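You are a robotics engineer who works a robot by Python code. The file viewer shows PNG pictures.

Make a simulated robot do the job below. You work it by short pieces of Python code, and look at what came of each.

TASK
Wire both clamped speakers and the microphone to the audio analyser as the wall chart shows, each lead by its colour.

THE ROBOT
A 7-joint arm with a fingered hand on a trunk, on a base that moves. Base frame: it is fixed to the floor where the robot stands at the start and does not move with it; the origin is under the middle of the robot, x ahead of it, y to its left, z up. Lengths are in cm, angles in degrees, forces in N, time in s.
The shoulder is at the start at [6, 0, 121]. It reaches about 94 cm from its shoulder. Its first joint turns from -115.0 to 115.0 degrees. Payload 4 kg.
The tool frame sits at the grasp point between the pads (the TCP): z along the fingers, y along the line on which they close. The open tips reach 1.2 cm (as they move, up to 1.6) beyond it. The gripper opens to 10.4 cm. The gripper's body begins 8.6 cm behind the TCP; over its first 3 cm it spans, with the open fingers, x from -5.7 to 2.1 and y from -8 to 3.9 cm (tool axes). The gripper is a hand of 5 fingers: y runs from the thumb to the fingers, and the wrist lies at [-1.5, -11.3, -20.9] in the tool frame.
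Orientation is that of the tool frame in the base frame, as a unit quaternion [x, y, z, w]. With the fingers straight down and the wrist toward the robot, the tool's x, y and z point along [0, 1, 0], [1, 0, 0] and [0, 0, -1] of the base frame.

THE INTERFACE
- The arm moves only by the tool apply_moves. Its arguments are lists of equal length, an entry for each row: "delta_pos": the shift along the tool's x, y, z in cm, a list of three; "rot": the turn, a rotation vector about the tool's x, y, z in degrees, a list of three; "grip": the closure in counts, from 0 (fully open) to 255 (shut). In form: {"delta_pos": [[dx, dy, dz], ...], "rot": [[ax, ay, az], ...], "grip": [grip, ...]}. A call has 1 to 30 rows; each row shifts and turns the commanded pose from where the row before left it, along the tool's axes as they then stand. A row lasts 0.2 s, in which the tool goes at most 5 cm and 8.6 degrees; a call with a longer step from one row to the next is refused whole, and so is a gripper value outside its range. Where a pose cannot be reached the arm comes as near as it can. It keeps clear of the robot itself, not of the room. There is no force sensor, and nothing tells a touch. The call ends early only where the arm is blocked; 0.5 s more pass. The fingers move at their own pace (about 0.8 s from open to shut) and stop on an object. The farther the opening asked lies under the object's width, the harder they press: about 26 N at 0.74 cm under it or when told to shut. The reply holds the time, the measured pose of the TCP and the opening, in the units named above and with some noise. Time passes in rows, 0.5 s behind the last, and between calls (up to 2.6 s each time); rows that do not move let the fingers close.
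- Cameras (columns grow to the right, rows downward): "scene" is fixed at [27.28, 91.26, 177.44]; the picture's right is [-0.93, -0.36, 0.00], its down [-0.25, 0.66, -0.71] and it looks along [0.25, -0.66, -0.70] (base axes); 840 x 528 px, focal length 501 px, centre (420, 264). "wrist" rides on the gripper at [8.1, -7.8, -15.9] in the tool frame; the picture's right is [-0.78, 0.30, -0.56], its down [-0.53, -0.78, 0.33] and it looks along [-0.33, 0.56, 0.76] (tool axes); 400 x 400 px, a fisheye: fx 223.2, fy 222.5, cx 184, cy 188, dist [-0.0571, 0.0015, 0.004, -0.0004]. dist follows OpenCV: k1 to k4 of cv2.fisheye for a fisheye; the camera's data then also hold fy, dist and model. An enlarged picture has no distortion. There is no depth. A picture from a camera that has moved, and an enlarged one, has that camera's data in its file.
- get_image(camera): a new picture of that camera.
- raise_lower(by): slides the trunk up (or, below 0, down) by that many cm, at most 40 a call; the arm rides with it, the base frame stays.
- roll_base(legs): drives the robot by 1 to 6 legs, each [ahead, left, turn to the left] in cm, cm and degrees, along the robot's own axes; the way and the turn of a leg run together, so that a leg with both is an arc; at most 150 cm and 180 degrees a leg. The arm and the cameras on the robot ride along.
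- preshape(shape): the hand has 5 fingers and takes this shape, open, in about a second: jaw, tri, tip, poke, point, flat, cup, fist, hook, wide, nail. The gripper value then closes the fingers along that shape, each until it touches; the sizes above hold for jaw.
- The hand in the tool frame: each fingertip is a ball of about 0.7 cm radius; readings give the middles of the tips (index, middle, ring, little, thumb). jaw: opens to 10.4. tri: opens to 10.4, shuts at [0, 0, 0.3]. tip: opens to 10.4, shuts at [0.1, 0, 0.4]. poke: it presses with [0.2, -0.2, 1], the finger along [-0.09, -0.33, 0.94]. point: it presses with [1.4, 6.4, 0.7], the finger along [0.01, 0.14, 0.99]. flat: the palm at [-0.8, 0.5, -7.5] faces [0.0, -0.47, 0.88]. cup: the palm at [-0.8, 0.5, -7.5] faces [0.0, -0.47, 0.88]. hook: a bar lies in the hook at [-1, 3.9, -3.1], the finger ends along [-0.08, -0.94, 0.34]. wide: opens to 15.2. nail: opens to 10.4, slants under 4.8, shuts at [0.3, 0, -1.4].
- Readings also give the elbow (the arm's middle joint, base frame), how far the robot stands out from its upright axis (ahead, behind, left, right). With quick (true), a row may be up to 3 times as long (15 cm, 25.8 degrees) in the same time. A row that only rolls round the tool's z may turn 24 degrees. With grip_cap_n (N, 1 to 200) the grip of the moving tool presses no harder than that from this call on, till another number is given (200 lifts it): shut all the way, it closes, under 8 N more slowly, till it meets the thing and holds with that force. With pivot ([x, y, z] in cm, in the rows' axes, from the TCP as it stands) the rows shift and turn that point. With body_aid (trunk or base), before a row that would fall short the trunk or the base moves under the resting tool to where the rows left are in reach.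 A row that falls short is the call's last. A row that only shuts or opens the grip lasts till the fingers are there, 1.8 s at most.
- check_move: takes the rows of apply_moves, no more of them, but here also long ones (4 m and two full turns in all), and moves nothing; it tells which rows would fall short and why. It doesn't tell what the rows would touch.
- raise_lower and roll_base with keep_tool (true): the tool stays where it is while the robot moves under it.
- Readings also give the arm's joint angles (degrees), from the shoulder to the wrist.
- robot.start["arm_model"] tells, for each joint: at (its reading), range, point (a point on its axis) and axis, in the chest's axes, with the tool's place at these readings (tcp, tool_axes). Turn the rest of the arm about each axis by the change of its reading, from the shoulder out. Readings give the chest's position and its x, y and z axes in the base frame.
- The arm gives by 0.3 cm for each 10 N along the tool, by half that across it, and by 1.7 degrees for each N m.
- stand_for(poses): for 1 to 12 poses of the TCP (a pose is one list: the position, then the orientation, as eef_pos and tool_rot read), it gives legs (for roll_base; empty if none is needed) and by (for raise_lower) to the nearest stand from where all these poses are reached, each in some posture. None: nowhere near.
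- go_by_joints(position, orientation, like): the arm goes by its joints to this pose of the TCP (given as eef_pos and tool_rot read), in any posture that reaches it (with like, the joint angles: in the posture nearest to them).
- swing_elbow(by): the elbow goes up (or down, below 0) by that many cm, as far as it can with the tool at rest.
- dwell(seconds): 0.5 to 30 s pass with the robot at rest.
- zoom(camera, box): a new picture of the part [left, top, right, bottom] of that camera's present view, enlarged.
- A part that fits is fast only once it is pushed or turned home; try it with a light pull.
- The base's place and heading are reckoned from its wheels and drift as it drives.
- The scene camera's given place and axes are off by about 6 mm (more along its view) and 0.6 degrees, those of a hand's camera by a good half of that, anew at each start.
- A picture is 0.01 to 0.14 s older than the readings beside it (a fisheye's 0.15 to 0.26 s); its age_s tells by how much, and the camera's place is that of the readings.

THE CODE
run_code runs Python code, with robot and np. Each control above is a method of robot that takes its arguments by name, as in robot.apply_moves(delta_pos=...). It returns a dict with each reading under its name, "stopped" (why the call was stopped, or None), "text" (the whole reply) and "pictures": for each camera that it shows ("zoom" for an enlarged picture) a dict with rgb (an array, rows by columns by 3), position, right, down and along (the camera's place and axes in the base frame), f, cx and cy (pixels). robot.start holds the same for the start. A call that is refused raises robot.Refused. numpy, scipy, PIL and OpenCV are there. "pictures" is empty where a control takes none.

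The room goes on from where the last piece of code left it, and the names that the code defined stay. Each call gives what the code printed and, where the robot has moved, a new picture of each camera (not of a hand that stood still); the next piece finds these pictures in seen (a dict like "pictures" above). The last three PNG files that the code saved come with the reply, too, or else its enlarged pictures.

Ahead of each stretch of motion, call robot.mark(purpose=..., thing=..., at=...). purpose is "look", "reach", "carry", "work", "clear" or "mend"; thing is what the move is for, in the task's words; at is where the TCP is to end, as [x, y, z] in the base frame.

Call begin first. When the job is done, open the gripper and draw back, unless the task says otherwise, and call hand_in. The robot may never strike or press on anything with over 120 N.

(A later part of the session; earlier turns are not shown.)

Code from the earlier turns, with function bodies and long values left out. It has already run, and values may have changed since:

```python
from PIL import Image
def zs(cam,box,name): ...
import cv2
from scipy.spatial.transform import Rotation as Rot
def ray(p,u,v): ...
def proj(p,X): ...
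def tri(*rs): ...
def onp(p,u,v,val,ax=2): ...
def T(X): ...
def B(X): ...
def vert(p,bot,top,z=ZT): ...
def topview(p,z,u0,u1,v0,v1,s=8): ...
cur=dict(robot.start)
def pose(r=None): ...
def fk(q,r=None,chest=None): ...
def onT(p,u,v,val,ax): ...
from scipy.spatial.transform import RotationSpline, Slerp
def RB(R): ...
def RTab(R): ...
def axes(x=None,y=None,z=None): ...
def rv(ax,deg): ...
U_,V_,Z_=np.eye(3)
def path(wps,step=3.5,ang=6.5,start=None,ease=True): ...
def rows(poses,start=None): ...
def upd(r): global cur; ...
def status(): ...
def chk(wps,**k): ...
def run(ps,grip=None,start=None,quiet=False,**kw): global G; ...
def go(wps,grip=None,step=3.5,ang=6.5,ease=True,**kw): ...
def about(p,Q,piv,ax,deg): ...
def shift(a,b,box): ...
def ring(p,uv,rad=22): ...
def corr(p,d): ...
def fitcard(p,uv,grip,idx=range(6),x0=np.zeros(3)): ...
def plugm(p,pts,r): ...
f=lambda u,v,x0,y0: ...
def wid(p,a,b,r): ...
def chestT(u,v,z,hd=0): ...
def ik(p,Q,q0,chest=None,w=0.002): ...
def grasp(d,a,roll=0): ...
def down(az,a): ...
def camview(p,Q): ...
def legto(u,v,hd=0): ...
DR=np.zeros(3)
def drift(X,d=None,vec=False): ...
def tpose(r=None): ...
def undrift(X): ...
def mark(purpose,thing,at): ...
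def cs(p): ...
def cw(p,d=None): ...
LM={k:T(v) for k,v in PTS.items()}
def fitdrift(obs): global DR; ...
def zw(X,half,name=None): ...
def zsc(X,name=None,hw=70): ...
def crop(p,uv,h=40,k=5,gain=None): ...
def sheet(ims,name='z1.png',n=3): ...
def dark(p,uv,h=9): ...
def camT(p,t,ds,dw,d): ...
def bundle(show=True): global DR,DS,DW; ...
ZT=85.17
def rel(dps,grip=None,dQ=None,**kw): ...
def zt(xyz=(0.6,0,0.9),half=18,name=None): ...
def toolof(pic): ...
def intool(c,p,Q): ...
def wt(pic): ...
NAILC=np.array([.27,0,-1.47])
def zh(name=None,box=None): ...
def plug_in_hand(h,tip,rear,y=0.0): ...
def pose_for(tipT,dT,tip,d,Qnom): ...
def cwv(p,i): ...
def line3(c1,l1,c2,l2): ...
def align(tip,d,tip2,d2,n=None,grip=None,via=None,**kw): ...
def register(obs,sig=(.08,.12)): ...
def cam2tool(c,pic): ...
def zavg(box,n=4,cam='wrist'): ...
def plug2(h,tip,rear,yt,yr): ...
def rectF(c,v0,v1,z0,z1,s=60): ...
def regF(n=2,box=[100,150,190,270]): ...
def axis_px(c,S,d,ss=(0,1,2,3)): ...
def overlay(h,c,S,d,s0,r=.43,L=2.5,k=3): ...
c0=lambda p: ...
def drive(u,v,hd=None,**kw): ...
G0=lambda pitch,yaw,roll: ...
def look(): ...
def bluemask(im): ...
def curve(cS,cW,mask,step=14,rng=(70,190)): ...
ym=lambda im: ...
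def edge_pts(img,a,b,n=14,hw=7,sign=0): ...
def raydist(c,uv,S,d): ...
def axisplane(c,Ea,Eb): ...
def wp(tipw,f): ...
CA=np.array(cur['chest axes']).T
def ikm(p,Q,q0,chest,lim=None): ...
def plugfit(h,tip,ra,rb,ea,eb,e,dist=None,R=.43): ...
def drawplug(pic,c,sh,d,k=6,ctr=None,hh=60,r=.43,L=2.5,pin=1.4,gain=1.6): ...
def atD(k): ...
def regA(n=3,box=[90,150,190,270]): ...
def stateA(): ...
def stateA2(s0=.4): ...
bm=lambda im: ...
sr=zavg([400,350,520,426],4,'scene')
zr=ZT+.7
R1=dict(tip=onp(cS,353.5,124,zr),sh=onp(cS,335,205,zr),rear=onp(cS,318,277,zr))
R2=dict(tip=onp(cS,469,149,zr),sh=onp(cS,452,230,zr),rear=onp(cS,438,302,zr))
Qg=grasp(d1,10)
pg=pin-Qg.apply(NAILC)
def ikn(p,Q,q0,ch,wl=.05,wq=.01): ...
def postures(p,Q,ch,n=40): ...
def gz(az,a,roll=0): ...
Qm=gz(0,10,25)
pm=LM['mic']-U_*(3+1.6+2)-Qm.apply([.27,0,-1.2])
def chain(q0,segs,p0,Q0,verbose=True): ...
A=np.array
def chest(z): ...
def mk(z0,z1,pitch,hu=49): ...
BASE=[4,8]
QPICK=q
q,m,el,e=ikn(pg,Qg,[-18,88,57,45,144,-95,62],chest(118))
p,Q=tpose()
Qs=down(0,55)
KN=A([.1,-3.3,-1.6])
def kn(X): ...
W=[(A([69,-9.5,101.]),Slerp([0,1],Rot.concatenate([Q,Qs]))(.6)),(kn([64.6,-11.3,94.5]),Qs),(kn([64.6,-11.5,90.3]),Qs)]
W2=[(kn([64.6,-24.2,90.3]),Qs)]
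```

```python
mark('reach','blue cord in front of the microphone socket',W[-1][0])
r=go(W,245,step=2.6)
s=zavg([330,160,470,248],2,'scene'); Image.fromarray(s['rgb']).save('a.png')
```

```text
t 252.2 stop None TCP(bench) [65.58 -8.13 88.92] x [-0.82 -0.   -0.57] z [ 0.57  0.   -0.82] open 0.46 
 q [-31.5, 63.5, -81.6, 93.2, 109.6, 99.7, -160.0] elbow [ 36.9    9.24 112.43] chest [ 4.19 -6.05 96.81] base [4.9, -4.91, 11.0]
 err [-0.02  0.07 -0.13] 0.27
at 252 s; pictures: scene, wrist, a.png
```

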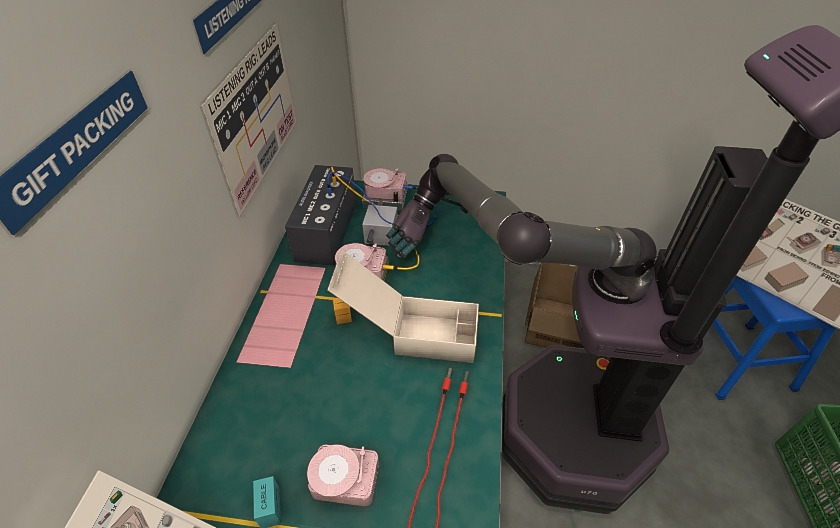

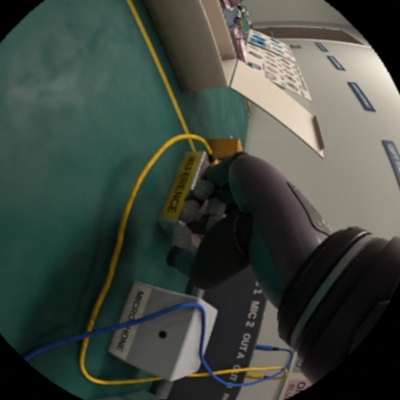

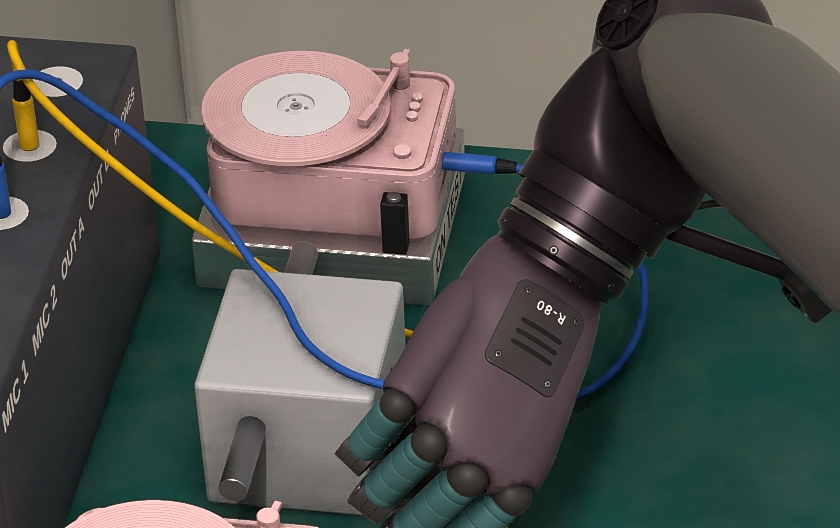

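```python
mark('work','blue cord in front of the microphone socket',W2[-1][0])
r=go(W2,245,step=1.8)
s=zavg([330,160,470,248],2,'scene'); Image.fromarray(s['rgb']).save('a.png')
wv=zavg([0,160,240,400],2); Image.fromarray(cv2.resize(wv['rgb'],None,fx=2,fy=2)).save('b.png')
```

```text
t 254.7 stop None TCP(bench) [ 65.58 -21.08  89.27] x [-0.82 -0.   -0.57] z [ 0.57 -0.   -0.82] open 0.46 
 q [-9.9, 61.2, -72.8, 81.0, 101.9, 102.6, -165.6] elbow [ 40.62  -1.72 113.8 ] chest [ 4.13 -6.06 96.82] base [4.9, -4.91, 11.0]
 err [-0.02 -0.18  0.22] 0.23
at 255 s; pictures: scene, wrist, a.png, b.png
```

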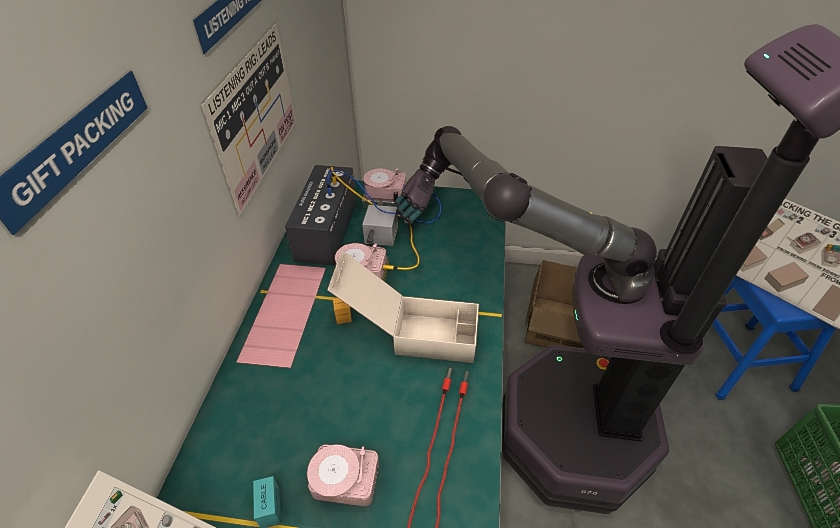

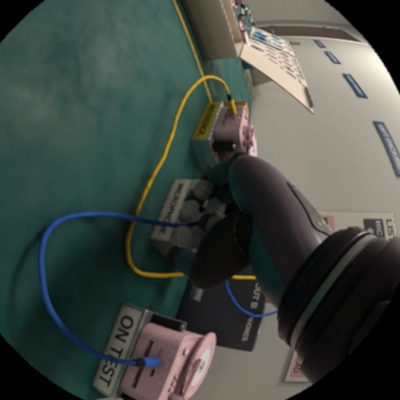

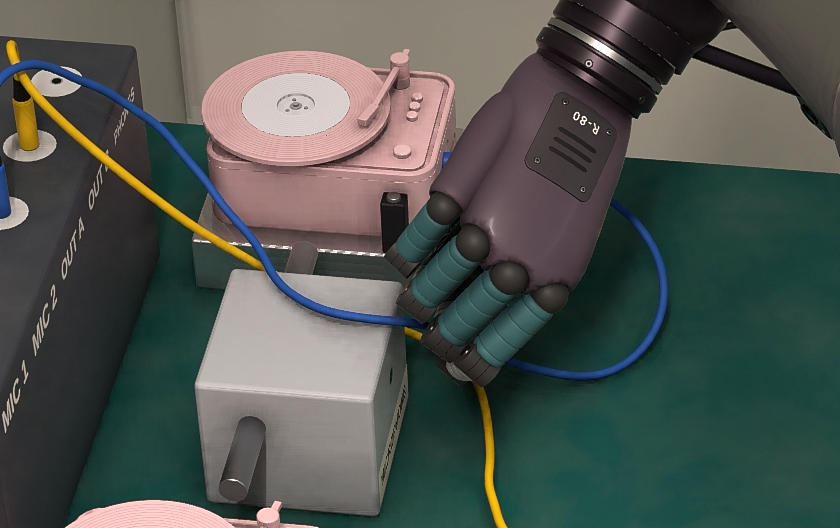

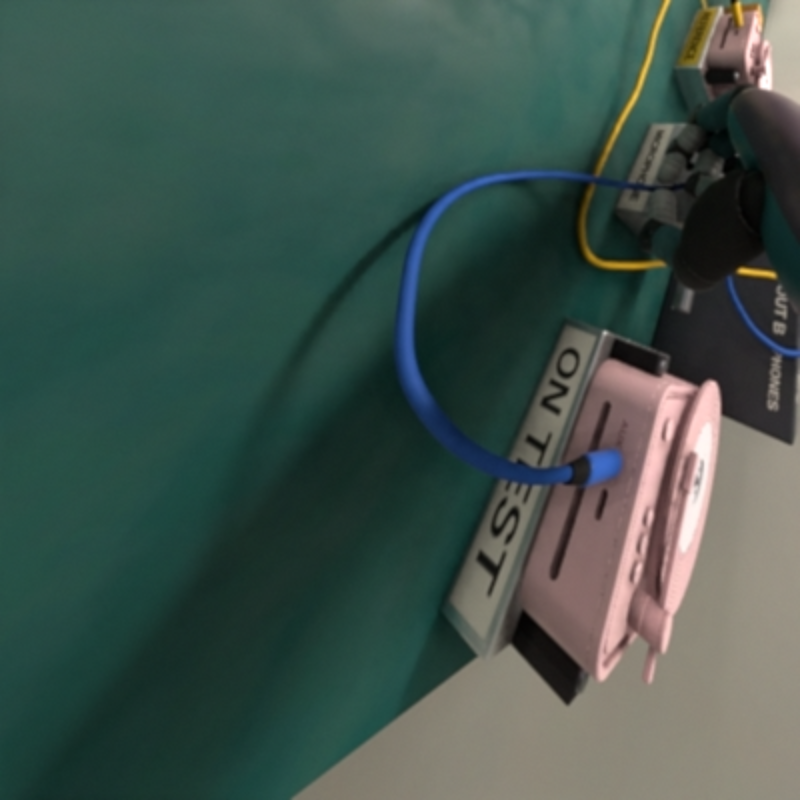

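```python
h=zavg([140,180,230,270],5); Image.fromarray(np.clip(cv2.resize(h['rgb'],None,fx=2,fy=2,interpolation=cv2.INTER_CUBIC)*1.8,0,255).astype(np.uint8)).save('b.png')
s2=zavg([385,195,435,226],4,'scene'); Image.fromarray(s2['rgb']).save('a.png')
for a in sorted(curve(cs(s),cw(wv),bm,22)): print(tuple(int(x) for x in a[0]),a[1])
p,Q=tpose(); print(p+Q.apply(cur['fingertips']))
```

```text
(0, 170) [[86.7, -24.5, 94.5]]
(0, 193) [[86.7, -24.0, 93.6]]
(135, 109) [[80.3, -25.8, 97.6]]
(153, 122) [[79.5, -25.7, 97.0]]
(170, 138) [[78.8, -25.7, 96.2]]
(184, 155) [[78.1, -25.5, 95.4]]
(198, 172) [[77.5, -25.2, 94.8], [80.6, -36.5, 86.1], [80.7, -36.7, 86.0], [80.7, -36.9, 85.9]]
(211, 190) [[76.8, -24.8, 94.2], [79.9, -35.9, 85.5]]
(225, 208) [[76.1, -24.2, 93.6]]
(240, 225) [[75.3, -23.6, 93.2]]
(255, 243) [[74.5, -22.9, 92.7]]
(446, 155) [[66.1, -26.5, 95.9], [67.2, -33.3, 90.8]]
(527, 366) [[61.8, -22.4, 87.2]]
(552, 372) [[60.7, -22.9, 86.5]]
(574, 375) [[59.7, -23.6, 85.9]]
(608, 371) [[58.2, -24.7, 85.3]]
(630, 216) [[58.1, -31.9, 89.1]]
(630, 359) [[57.3, -25.6, 85.4]]
(644, 233) [[57.3, -31.3, 88.6]]
(646, 343) [[56.6, -26.5, 85.7]]
(656, 254) [[56.2, -25.3, 92.1], [56.6, -30.4, 88.1]]
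(657, 323) [[56.1, -26.8, 86.8]]
(662, 277) [[55.9, -25.5, 90.7], [56.2, -29.3, 87.6]]
(662, 301) [[55.9, -25.8, 89.0], [56.1, -28.3, 86.9]]
[[ 64.49 -20.07  90.06]
 [ 63.64 -21.5   93.61]
 [ 64.52 -21.69  95.21]
 [ 65.1  -21.85  96.47]
 [ 64.51 -22.08  90.24]]
at 255 s; pictures: b.png, a.png
```

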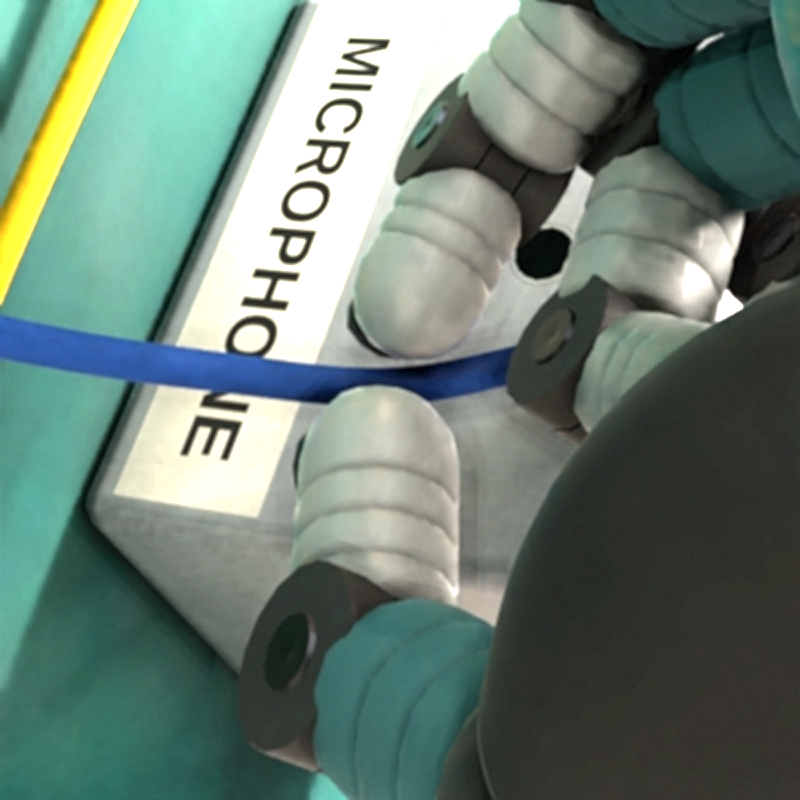

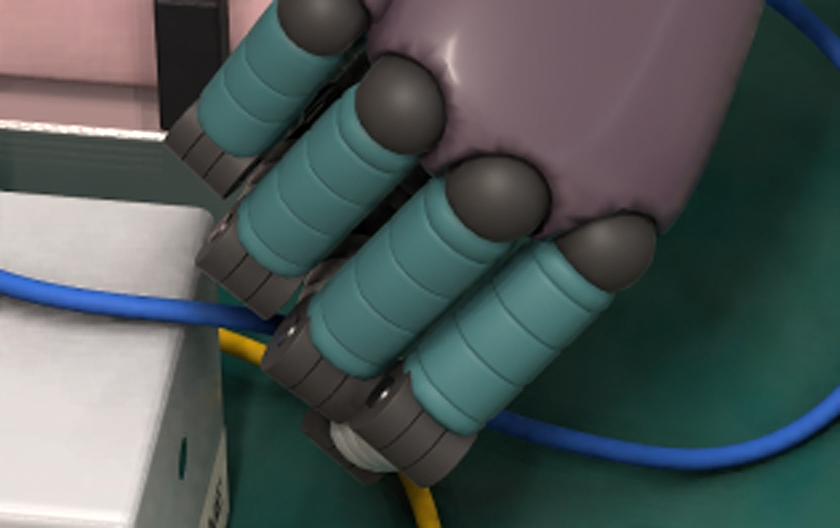

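```python
p,Q=tpose(); zz=Q.apply([0,0,1])
mark('reach','blue cord in front of the microphone socket',p+zz*1)
r=rel([[0,.1,0],[0,.1,0],[.15,0,-.45],[.15,0,-.5]],222,quiet=True)
h=zavg([140,180,230,270],3); Image.fromarray(np.clip(cv2.resize(h['rgb'],None,fx=2,fy=2,interpolation=cv2.INTER_CUBIC)*1.5,0,255).astype(np.uint8)).save('b.png'); status()
```

```text
t 256.6 stop None TCP(bench) [ 65.83 -20.75  88.11] x [-0.82 -0.   -0.57] z [ 0.57 -0.   -0.82] open 1.26 
 q [-10.0, 62.0, -71.8, 81.3, 102.5, 101.5, -166.3] elbow [ 40.55  -1.78 113.26] chest [ 4.12 -6.05 96.82] base [4.9, -4.91, 11.0]
at 257 s; pictures: scene, wrist, b.png
```

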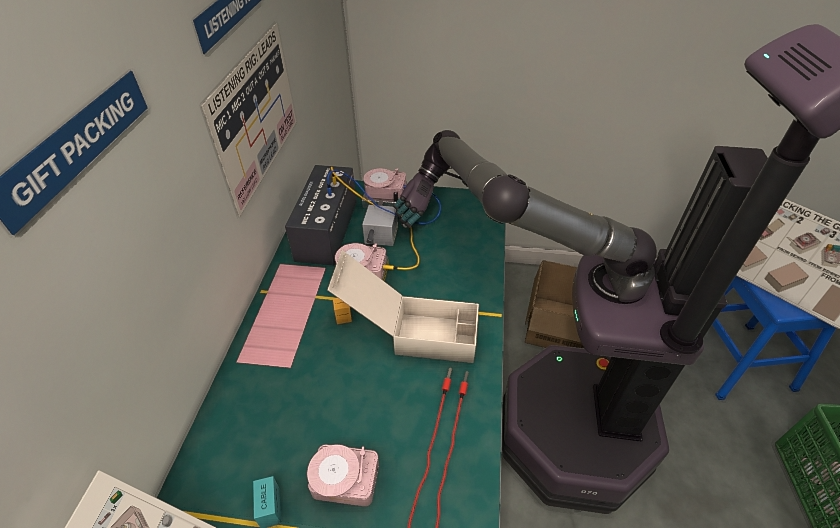

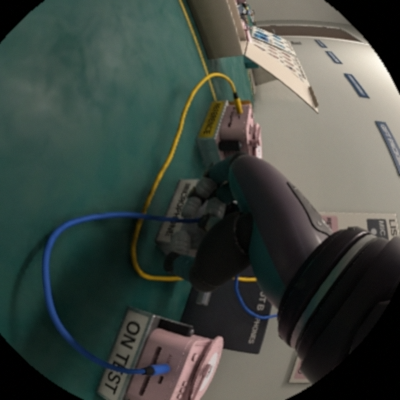

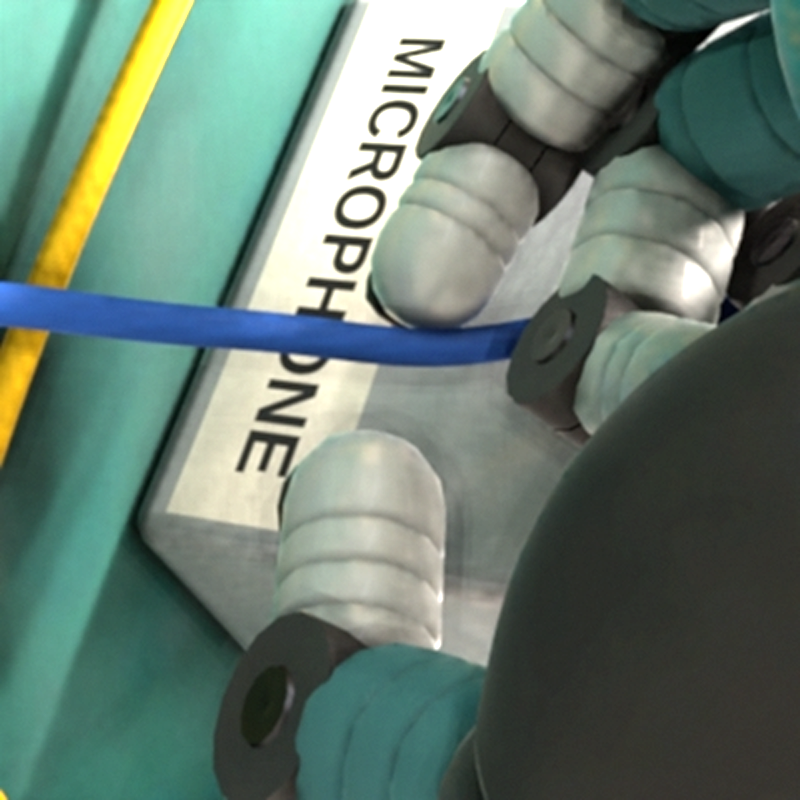

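```python
p,Q=tpose()
r=rel([[0,0,0]],255,quiet=True,grip_cap_n=4); print(cur['opening'],cur['fingertips'])
mark('carry','blue cord in front of the microphone socket',p+[-.6,-5,.8])
r=go([(p+[-.6,-5,.8],Q)],255,step=1.4)
h=zavg([140,180,230,270],3); Image.fromarray(np.clip(cv2.resize(h['rgb'],None,fx=2,fy=2,interpolation=cv2.INTER_CUBIC)*1.5,0,255).astype(np.uint8)).save('b.png')
s=zavg([330,160,470,248],2,'scene'); Image.fromarray(s['rgb']).save('a.png')
```

```text
0.02 [[0.4, 0.55, -1.18], [-0.89, -0.43, -4.67], [-2.52, -0.72, -5.5], [-3.61, -0.91, -6.23], [0.34, -0.94, -1.43]]
t 259.8 stop None TCP(bench) [ 65.41 -25.85  88.84] x [-0.82 -0.   -0.57] z [ 0.57 -0.   -0.82] open 0.02 
 q [-1.0, 60.0, -66.6, 75.3, 97.5, 101.8, -166.9] elbow [ 40.51  -6.62 113.9 ] chest [ 4.17 -6.03 96.68] base [4.9, -4.91, 11.0]
 err [ 0.18 -0.1  -0.07] 0.16
at 260 s; pictures: scene, wrist, b.png, a.png
```

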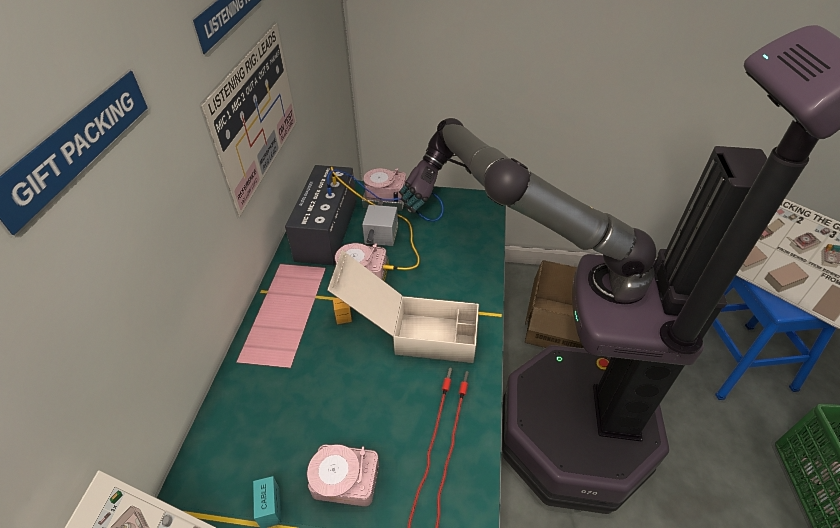

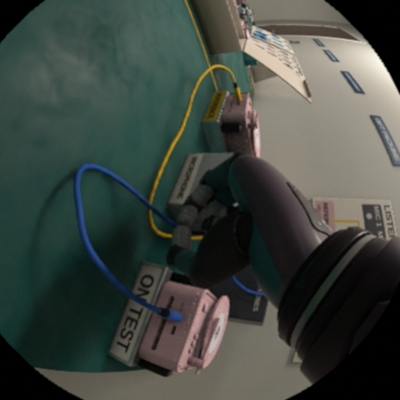

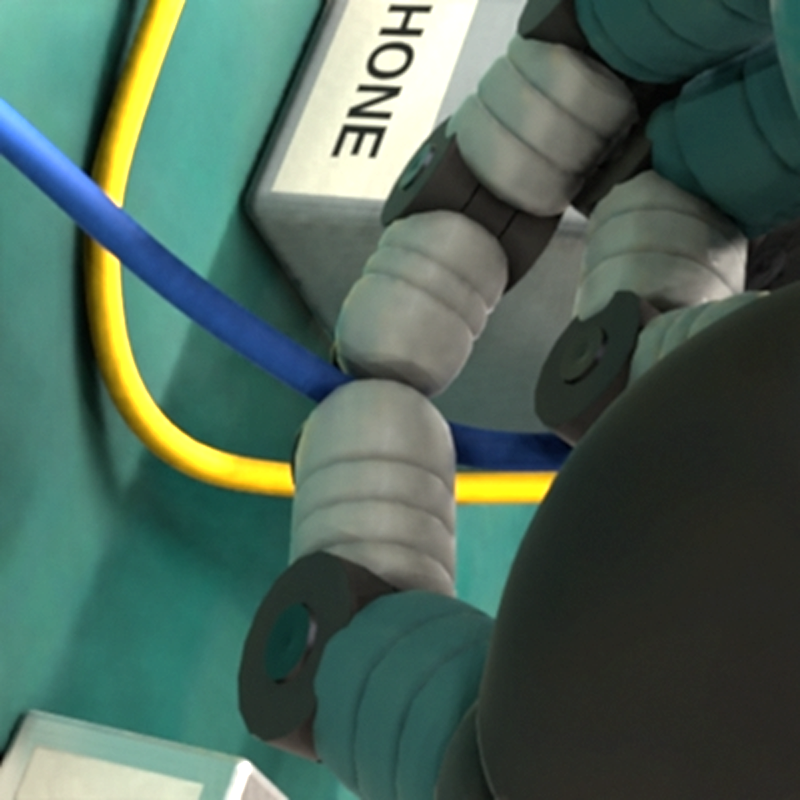

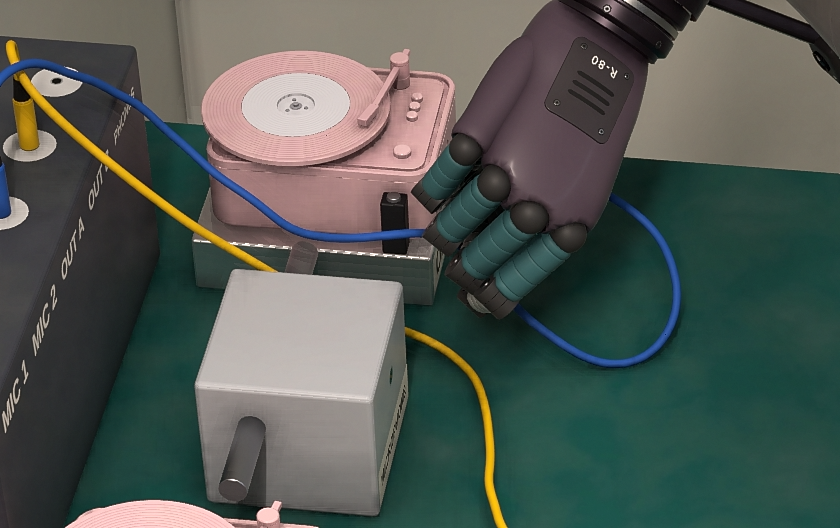

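```python
p,Q=tpose(); zz=Q.apply([0,0,1])
r=rel([[0,0,-.6],[0,0,-.6]],255,quiet=True)
r=rel([[0,0,0]],212,quiet=True)
p,Q=tpose(); W=[(p-3*zz,Q),(A([57,-19,102.]),rv(Z_,10)*Q)]
mark('clear','blue cord',W[-1][0])
r=go(W,212,step=3.2)
s=zavg([300,140,470,247],3,'scene'); Image.fromarray(s['rgb']).save('a.png')
wv=zavg([0,100,300,400],2); Image.fromarray(cv2.resize(wv['rgb'],None,fx=2,fy=2)).save('b.png')
```

```text
t 263.5 stop None TCP(bench) [ 57.23 -19.1  102.16] x [-0.81 -0.14 -0.58] z [ 0.57  0.1  -0.82] open 1.82 
 q [-2.9, 29.2, -51.7, 83.8, 67.8, 98.7, -163.8] elbow [ 26.62  -5.67 127.37] chest [ 4.16 -6.08 96.83] base [4.9, -4.91, 11.0]
 err [ 0.23 -0.1   0.16] 0.42
at 264 s; pictures: scene, wrist, a.png, b.png
```

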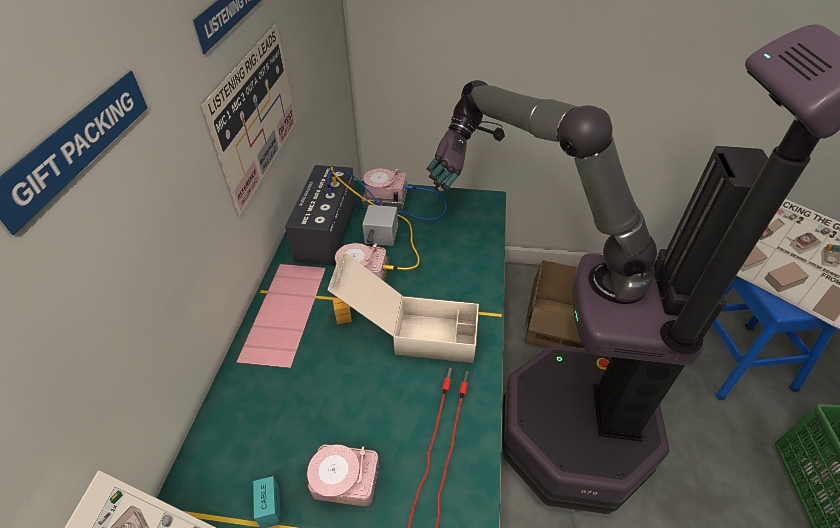

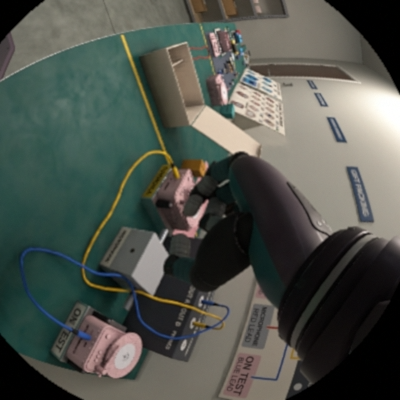

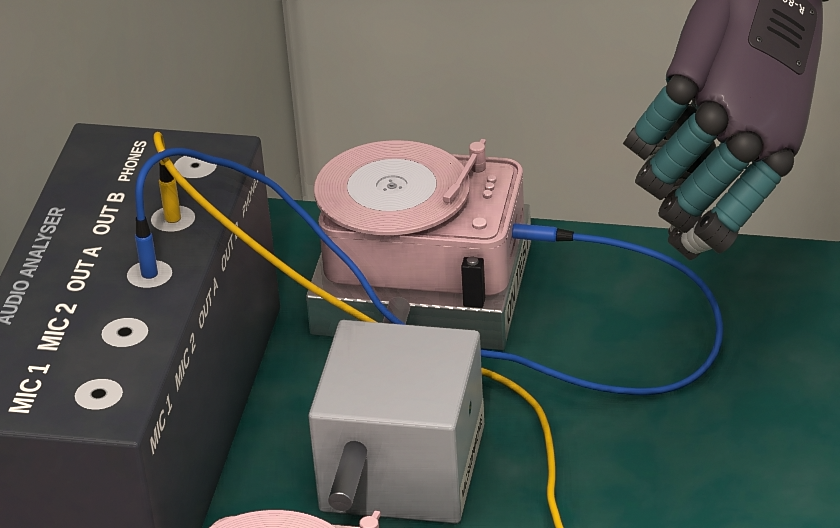

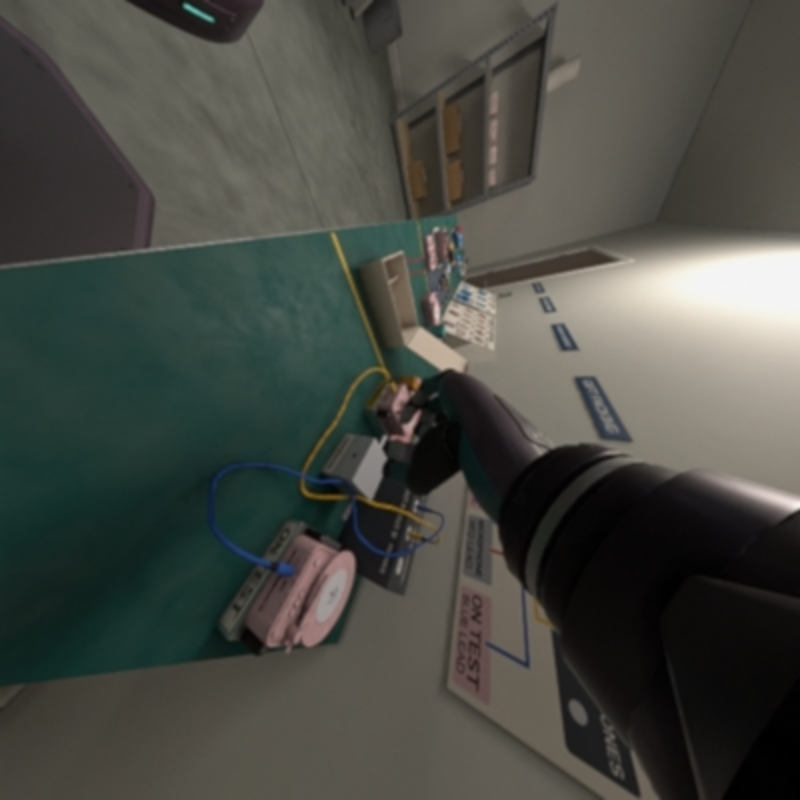

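```python
p,Q=tpose(); mark('reach','red lead plug',p+[0,14,21])
r=upd(robot.raise_lower(by=21)); 
r=drive(4,8)
q0=np.array(cur['joint angles'])
phv=A([49,28.5,108.]); Qhv=gz(-75,12)
qh,m,el,e=ikn(phv,Qhv,QPICK,None); print(qh.round(0),m,e)
p,Q=tpose()
for f in np.linspace(0,1,9):
    a,b,pts=fk(q0+(qh-q0)*f); X=drift(T(a)); cam=drift(T(a+b@A([8.1,-7.8,-15.9]))); t=np.clip((X-p)@(phv-p)/np.sum((phv-p)**2),0,1)
    print(X.round(0),cam.round(0),drift(T(pts[3])).round(0),round(np.linalg.norm(X-p-t*(phv-p))))
```

```text
t 268.2 stop None TCP(bench) [ 58.14  -5.03 123.19] x [-0.81 -0.14 -0.57] z [ 0.57  0.09 -0.82] open 1.82 
 q [-2.8, 29.1, -51.5, 83.7, 67.7, 98.7, -163.6] elbow [ 28.06   8.23 148.46] chest [  5.49   8.15 117.79] base [3.35, 9.22, 10.7]
[ -60.   55.  -52.   71. -153. -109.   -3.] 5.577663247658506 0.010409395115363809
[ 58.  -5. 123.] [ 44. -15. 132.] [ 28.   8. 148.] 0
[ 58. -14. 117.] [ 46. -13. 132.] [ 29.  11. 147.] 11
[ 63. -21. 120.] [ 50. -11. 131.] [ 30.  13. 146.] 17
[ 74. -18. 129.] [ 57.  -9. 131.] [ 31.  16. 145.] 21
[ 84.  -2. 133.] [ 65.  -3. 131.] [ 31.  20. 144.] 28
[ 86.  19. 128.] [ 70.   8. 129.] [ 30.  23. 143.] 35
[ 76.  34. 117.] [ 69.  18. 124.] [ 29.  26. 141.] 29
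[ 61.  36. 107.] [ 64.  23. 121.] [ 27.  29. 140.] 14
[ 49.  28. 108.] [ 58.  26. 125.] [ 25.  32. 138.] 0
at 268 s; pictures: scene, wrist
```

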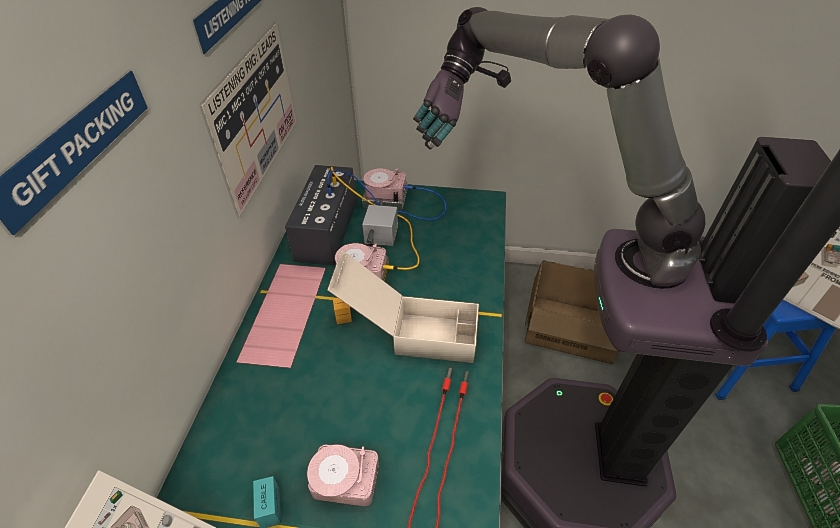

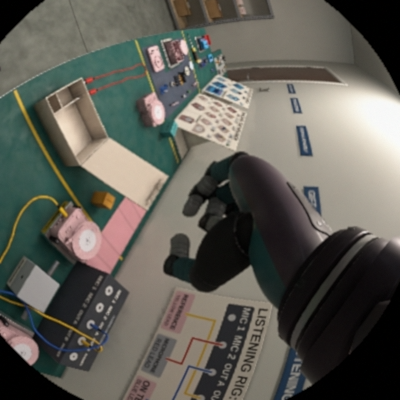

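```python
r=upd(robot.dwell(seconds=.5))
LM['r1tip']=R1['tip']; LM['r2tip']=R2['tip']
names=['k0','k1','k4','refhub','testhub','r1tip','r2tip']
ws={}
for n in names:
    ws[n]=zw(LM[n],28)
ims=[]
for n in names:
    q=proj(cw(ws[n]),LM[n]); im=crop(ws[n],q,60,3); cv2.circle(im,(180,180),2,(255,0,255),-1); ims.append(im); print(n,q.round(1))
sheet(ims,'a.png',4)
```

```text
k0 [227.8 167.8]
k1 [229.7 166.9]
k4 [330.8 165.6]
refhub [223.  179.2]
testhub [228.8 177.8]
r1tip [228.8 227.4]
r2tip [234.4 237.5]
at 269 s; pictures: scene, wrist, a.png
```

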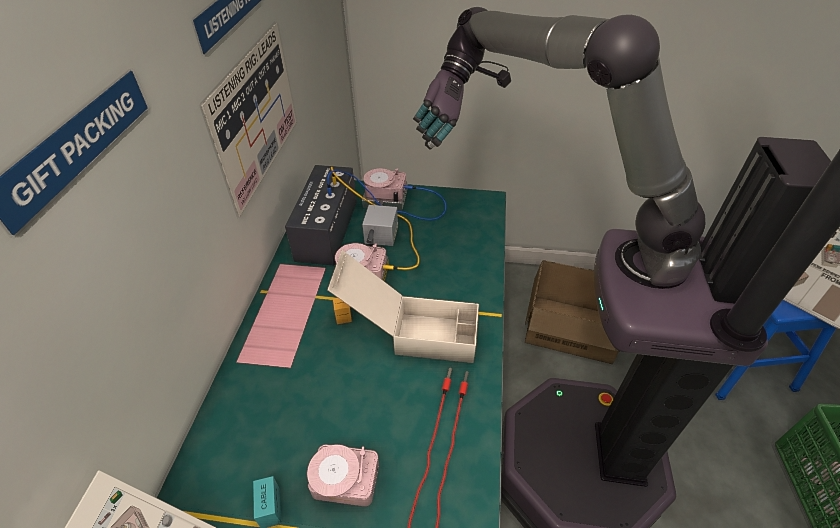

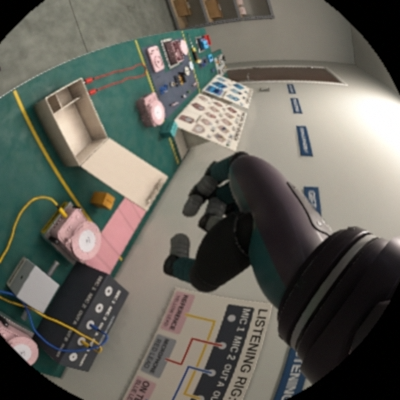

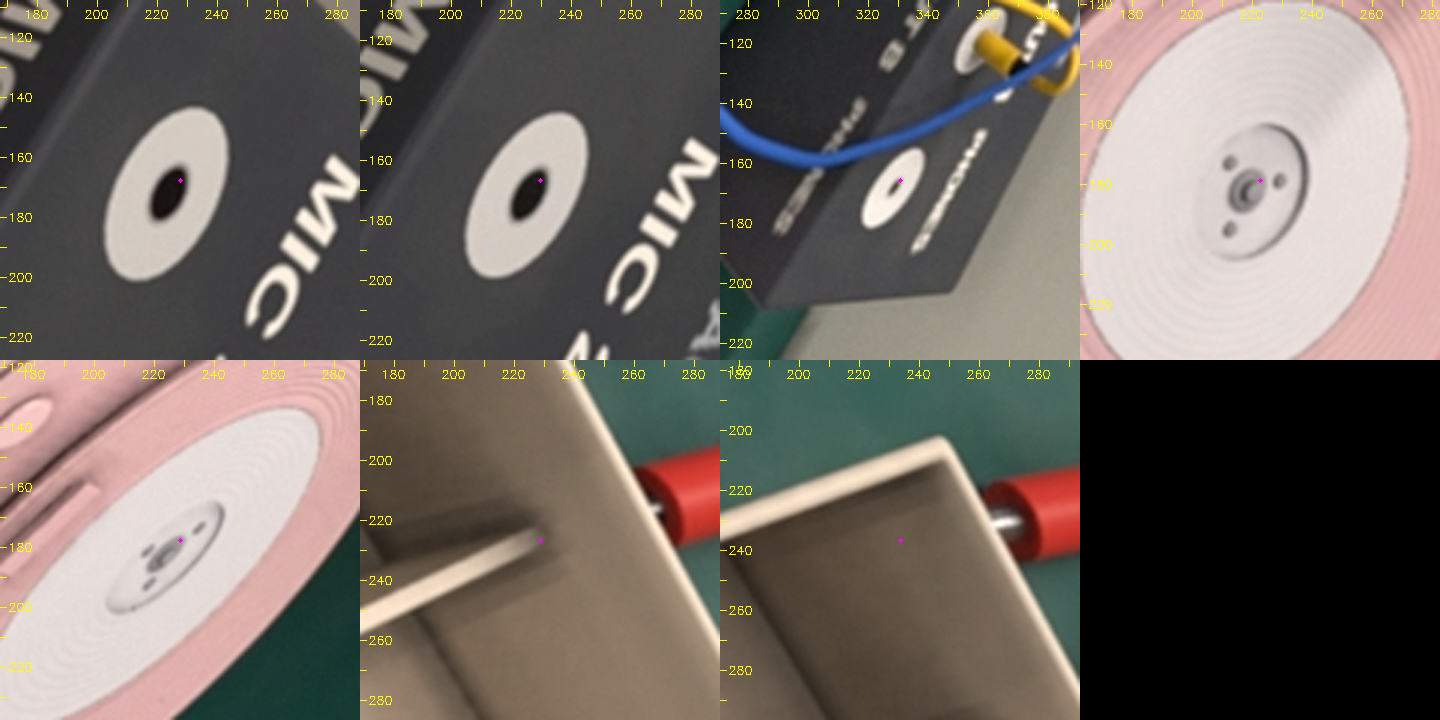

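```python
fitdrift([(ws['k0'],LM['k0'],(223.6,172.3),1),(ws['k1'],LM['k1'],(225.6,171.6),1),(ws['k4'],LM['k4'],(328.6,168.2),1),(ws['refhub'],LM['refhub'],(218.5,182.3),1.5),(ws['testhub'],LM['testhub'],(223.5,182),1.5),(ws['r2tip'],R2['sh'],(272,230),3)])
def gbj(p,Q,like=None):
    pos=[round(float(a),2) for a in B(undrift(p))]; ori=[round(float(a),5) for a in RB(Rot.from_euler('z',-DR[2],degrees=True)*Q).as_quat()]
    kw={} if like is None else dict(like=[round(float(a),1) for a in like])
    r=upd(robot.go_by_joints(position=pos,orientation=ori,**kw)); status(); return r
phv=A([50,29,112.]); Qhv=gz(-60,12)
qh,m,el,e=ikn(phv,Qhv,QPICK,None); print(qh.round(0),m,e)
mark('reach','red lead plug',phv)
try: r=gbj(phv,Qhv,qh)
except robot.Refused as ex: print('REFUSED',ex)
```

```text
drift [-0.61 -0.33  1.45] res [ 0.1 -0.   0.  -0.2 -0.  -0.   0.   0.2 -0.1  0.3  0.1 -0.1]
[ -66.   57.  -64.   68. -155. -113.  -21.] 2.230729923148459 0.012931643540807131
t 276.1 stop None TCP(bench) [ 50.05  29.02 111.99] x [ 0.49 -0.85  0.2 ] z [ 0.1  -0.18 -0.98] open 1.77 
 q [-66.2, 56.4, -63.7, 68.2, -154.9, -112.7, -20.9] elbow [ 23.83  34.16 137.32] chest [  5.38   8.34 117.75] base [3.35, 9.25, 10.7]
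at 276 s; pictures: scene, wrist
```

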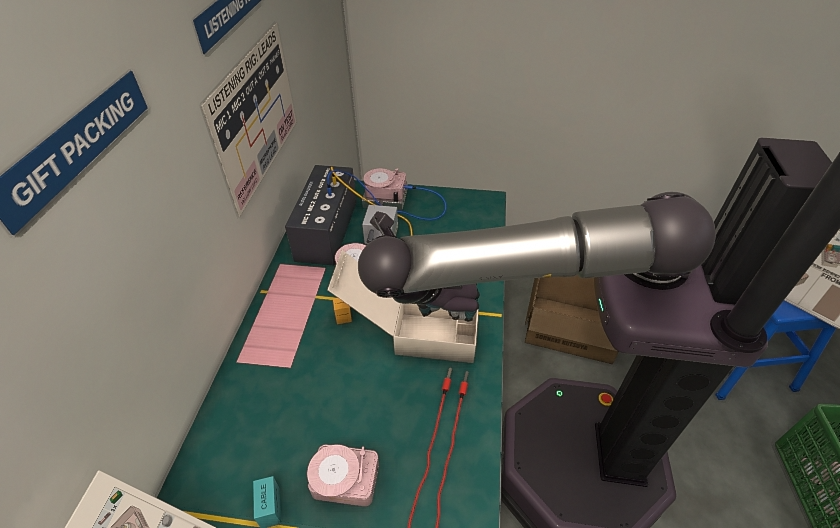

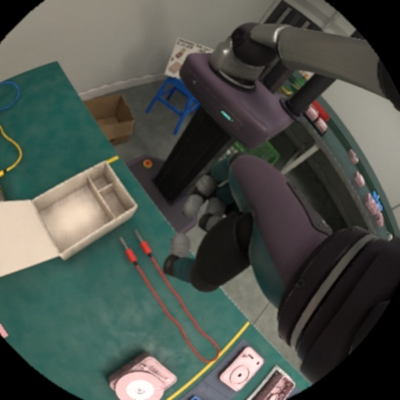

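```python
w=zw((R1['sh']+R2['sh'])/2,28); wl=zavg([100,220,260,380],2)
Image.fromarray(cv2.resize(w['rgb'],None,fx=2,fy=2,interpolation=cv2.INTER_CUBIC)).save('a.png'); Image.fromarray(cv2.resize(wl['rgb'],None,fx=2,fy=2)).save('b.png')
for R in (R1,R2): print({k:(2*proj(cw(w),v)).round(0) for k,v in R.items()})
```

```text
{'tip': array([230., 269.]), 'sh': array([322., 434.]), 'rear': array([402., 579.])}
{'tip': array([433., 164.]), 'sh': array([521., 319.]), 'rear': array([599., 453.])}
at 276 s; pictures: a.png, b.png
```

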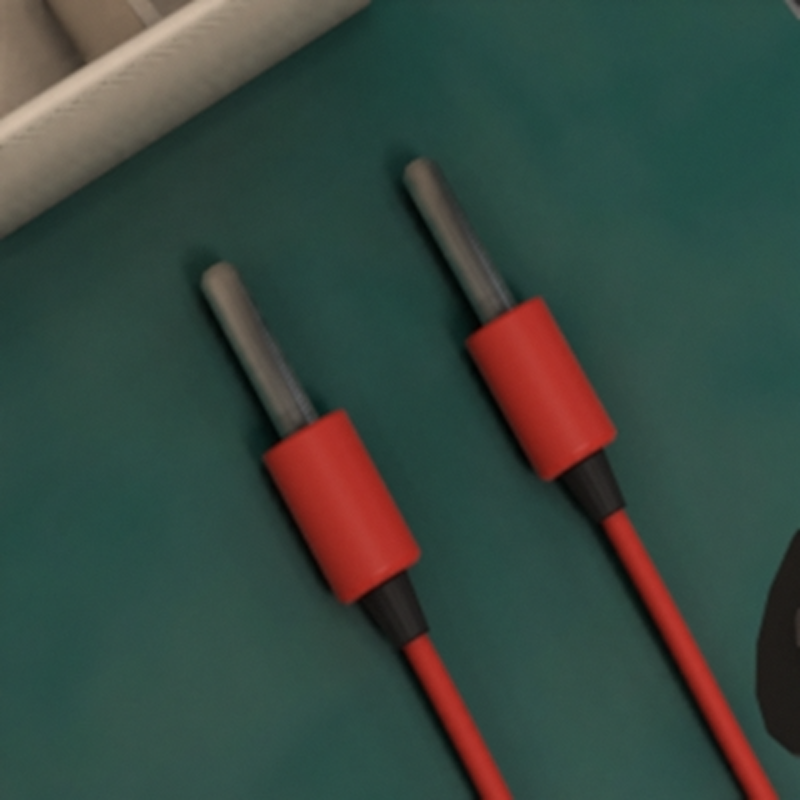

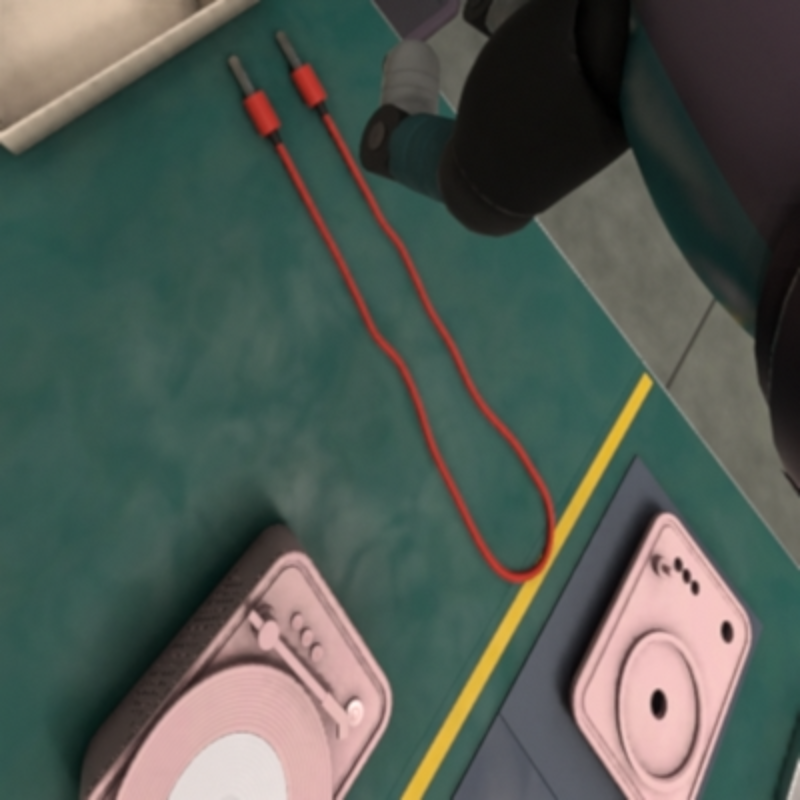

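```python
c=cw(w); t_=onp(c,108,131.5,zr); s_=onp(c,152,217,zr); r_=onp(c,191,289,zr); print(t_,s_,r_)
print(tri(ray(c,108,131.5),ray(cs(sr),353.5,124)),tri(ray(c,152,217),ray(cs(sr),335,205)))
pts=[(279,143),(325,230),(375,335),(402,365),(435,455),(487,558),(515,578),(542,565),(552,520),(520,450),(478,400),(440,325),(400,243),(380,215),(325,112)]
X=np.array([onp(cw(wl),a/2,b/2,ZT+.2) for a,b in pts]); print(X.round(1)[[0,6,7,14]],np.linalg.norm(np.diff(X,axis=0),axis=1).sum())
d1=(t_-r_)/np.linalg.norm(t_-r_); Qg=grasp(d1,10); pin=s_-1.55*d1; pin[2]=ZT+.9; pg=pin-Qg.apply(NAILC); print(d1,pg)
p,Q=tpose(); W=[(A([49.4,28.4,97.]),Slerp([0,1],Rot.concatenate([Q,Qg]))(.65)),(pg+[0,0,2.4],Qg)]
rr=chk(W+[(pg,Qg)])
if 'every row' in rr['text']:
    mark('reach','red lead plug',W[-1][0]); r=go(W,197)
    print(cur['fingertips']); h=zavg([130,170,230,270],2); Image.fromarray(cv2.resize(h['rgb'],None,fx=2,fy=2)).save('b.png')
    s=zavg([420,355,490,399],3,'scene'); Image.fromarray(s['rgb']).save('a.png')
```

```text
[48.51 23.31 85.87] [48.9  26.31 85.87] [49.18 28.81 85.87]
(array([48.4 , 23.25, 85.45]), [0.01, 0.01]) (array([48.75, 26.26, 85.47]), [0.06, 0.06])
[[49.1 29.8 85.4]
 [52.2 57.6 85.4]
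 [50.6 58.6 85.4]
 [45.5 30.1 85.4]] 60.19681209018291
[-0.12 -0.99  0.  ] [49.09 27.86 84.58]
10 every row is in reach
fingertips at the last pose, as now bent (base frame): [[41.6, 37.1, 86.0], [43.3, 38.9, 89.1], [43.6, 40.8, 89.7], [43.6, 42.1, 90.0], [44.9, 37.5, 86.1]]
t 278.5 stop None TCP(bench) [48.93 27.94 87.07] x [-0.12 -0.98  0.18] z [-0.02 -0.18 -0.98] open 2.36 
 q [-54.4, 77.6, -52.3, 72.8, -124.9, -96.5, 4.6] elbow [ 31.97  35.01 125.46] chest [  5.42   8.33 117.75] base [3.35, 9.25, 10.7]
 err [-0.16  0.08  0.09] 0.39
[[0.36, 1.93, -1.47], [-0.7, -0.21, -4.73], [-2.5, -0.74, -5.66], [-3.65, -0.78, -6.17], [0.12, -1.96, -1.46]]
at 278 s; pictures: scene, wrist, b.png, a.png
```

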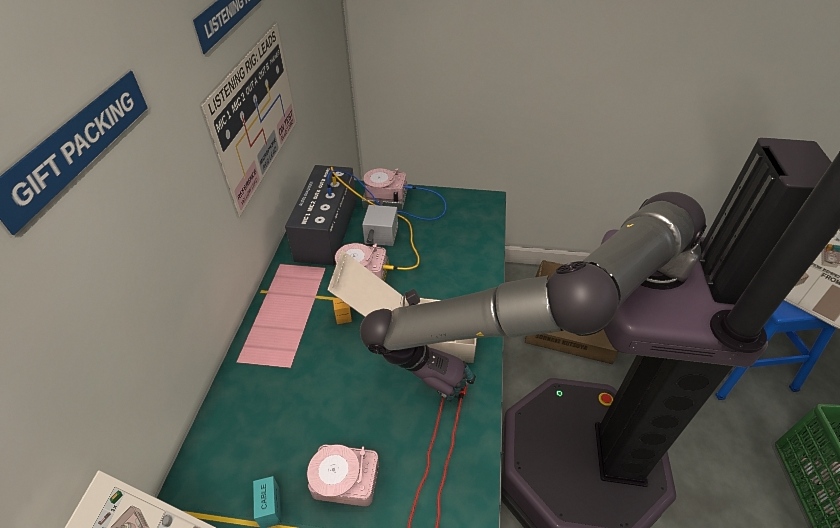

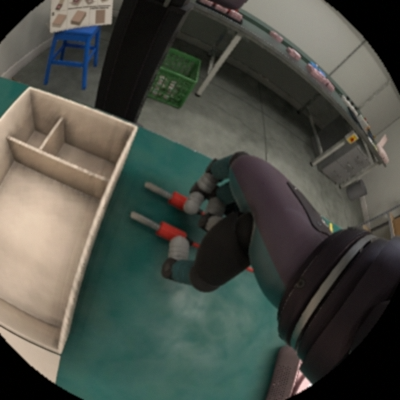

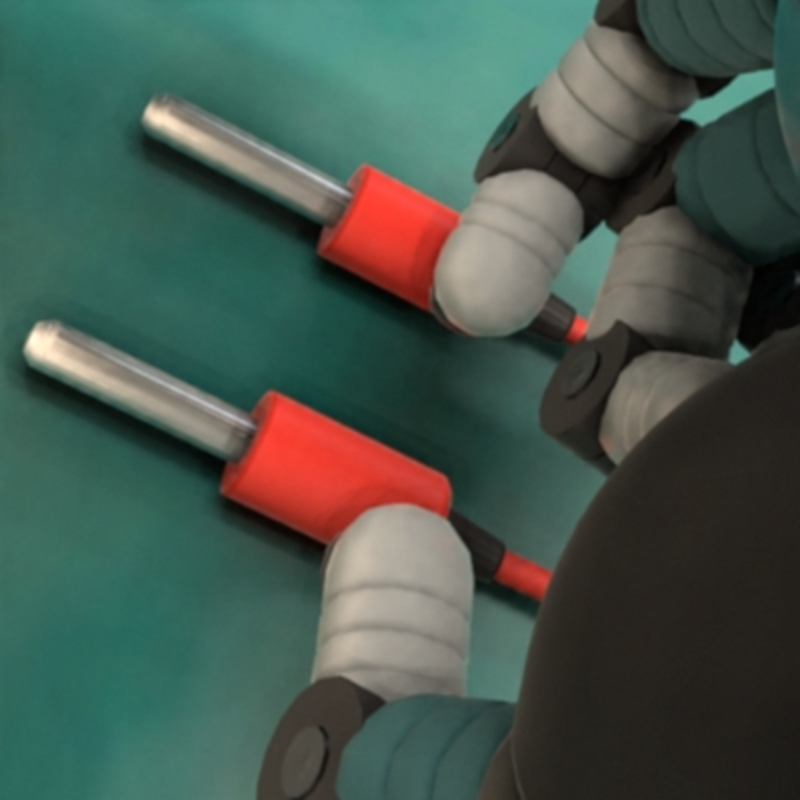

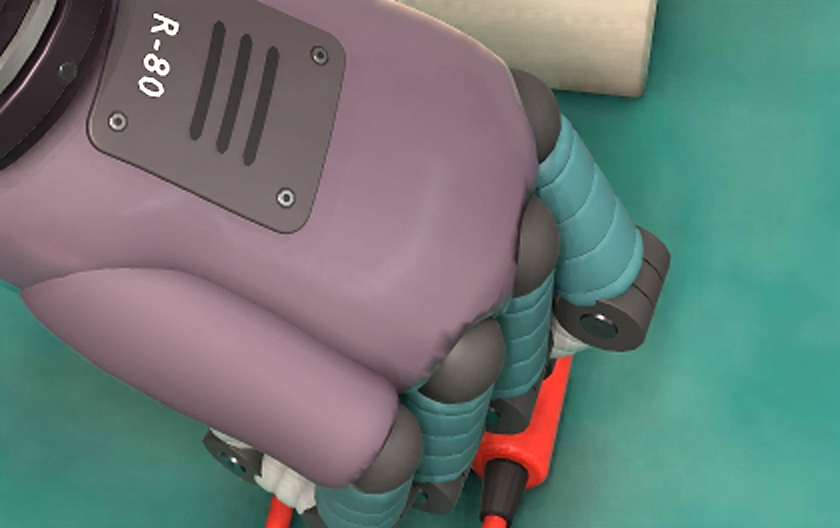

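```python
c=cw(h)
for z_ in (85.5,85.7):
    t2=onp(c,14,171,z_); s2=onp(c,124,221,z_); r2=onp(c,213,263,z_); n2=onp(c,173,105,z_); print(t2,s2,r2,(t2-r2)/np.linalg.norm(t2-r2),np.linalg.norm(t2-s2),'neighbour',n2)
print(tri(ray(c,124,221),ray(cw(w),152,217)),tri(ray(c,124,221),ray(cs(sr),335,205)))
p,Q=tpose(); ft=np.array(cur['fingertips']); print(p+Q.apply(ft[0]),p+Q.apply(ft[4]))
# index DIP knuckle
print(tri(ray(c,253,66),ray(cs(s),563,335)))
```

```text
[48.5  23.57 85.5 ] [48.78 26.54 85.5 ] [49.06 29.09 85.5 ] [-0.1  -0.99  0.  ] 2.9812365812454518 neighbour [45.18 27.03 85.5 ]
[48.57 23.56 85.7 ] [48.85 26.49 85.7 ] [49.13 29.02 85.7 ] [-0.1  -0.99  0.  ] 2.950367159924515 neighbour [45.29 26.97 85.7 ]
(array([49.03, 26.35, 86.26]), [0.04, 0.04]) (array([48.77, 26.45, 85.74]), [0.1, 0.1])
[47.   28.07 88.58] [50.89 27.85 88.53]
(array([44.67, 28.13, 88.05]), [0.02, 0.02])
at 278 s; pictures: none, as the robot has not moved
```

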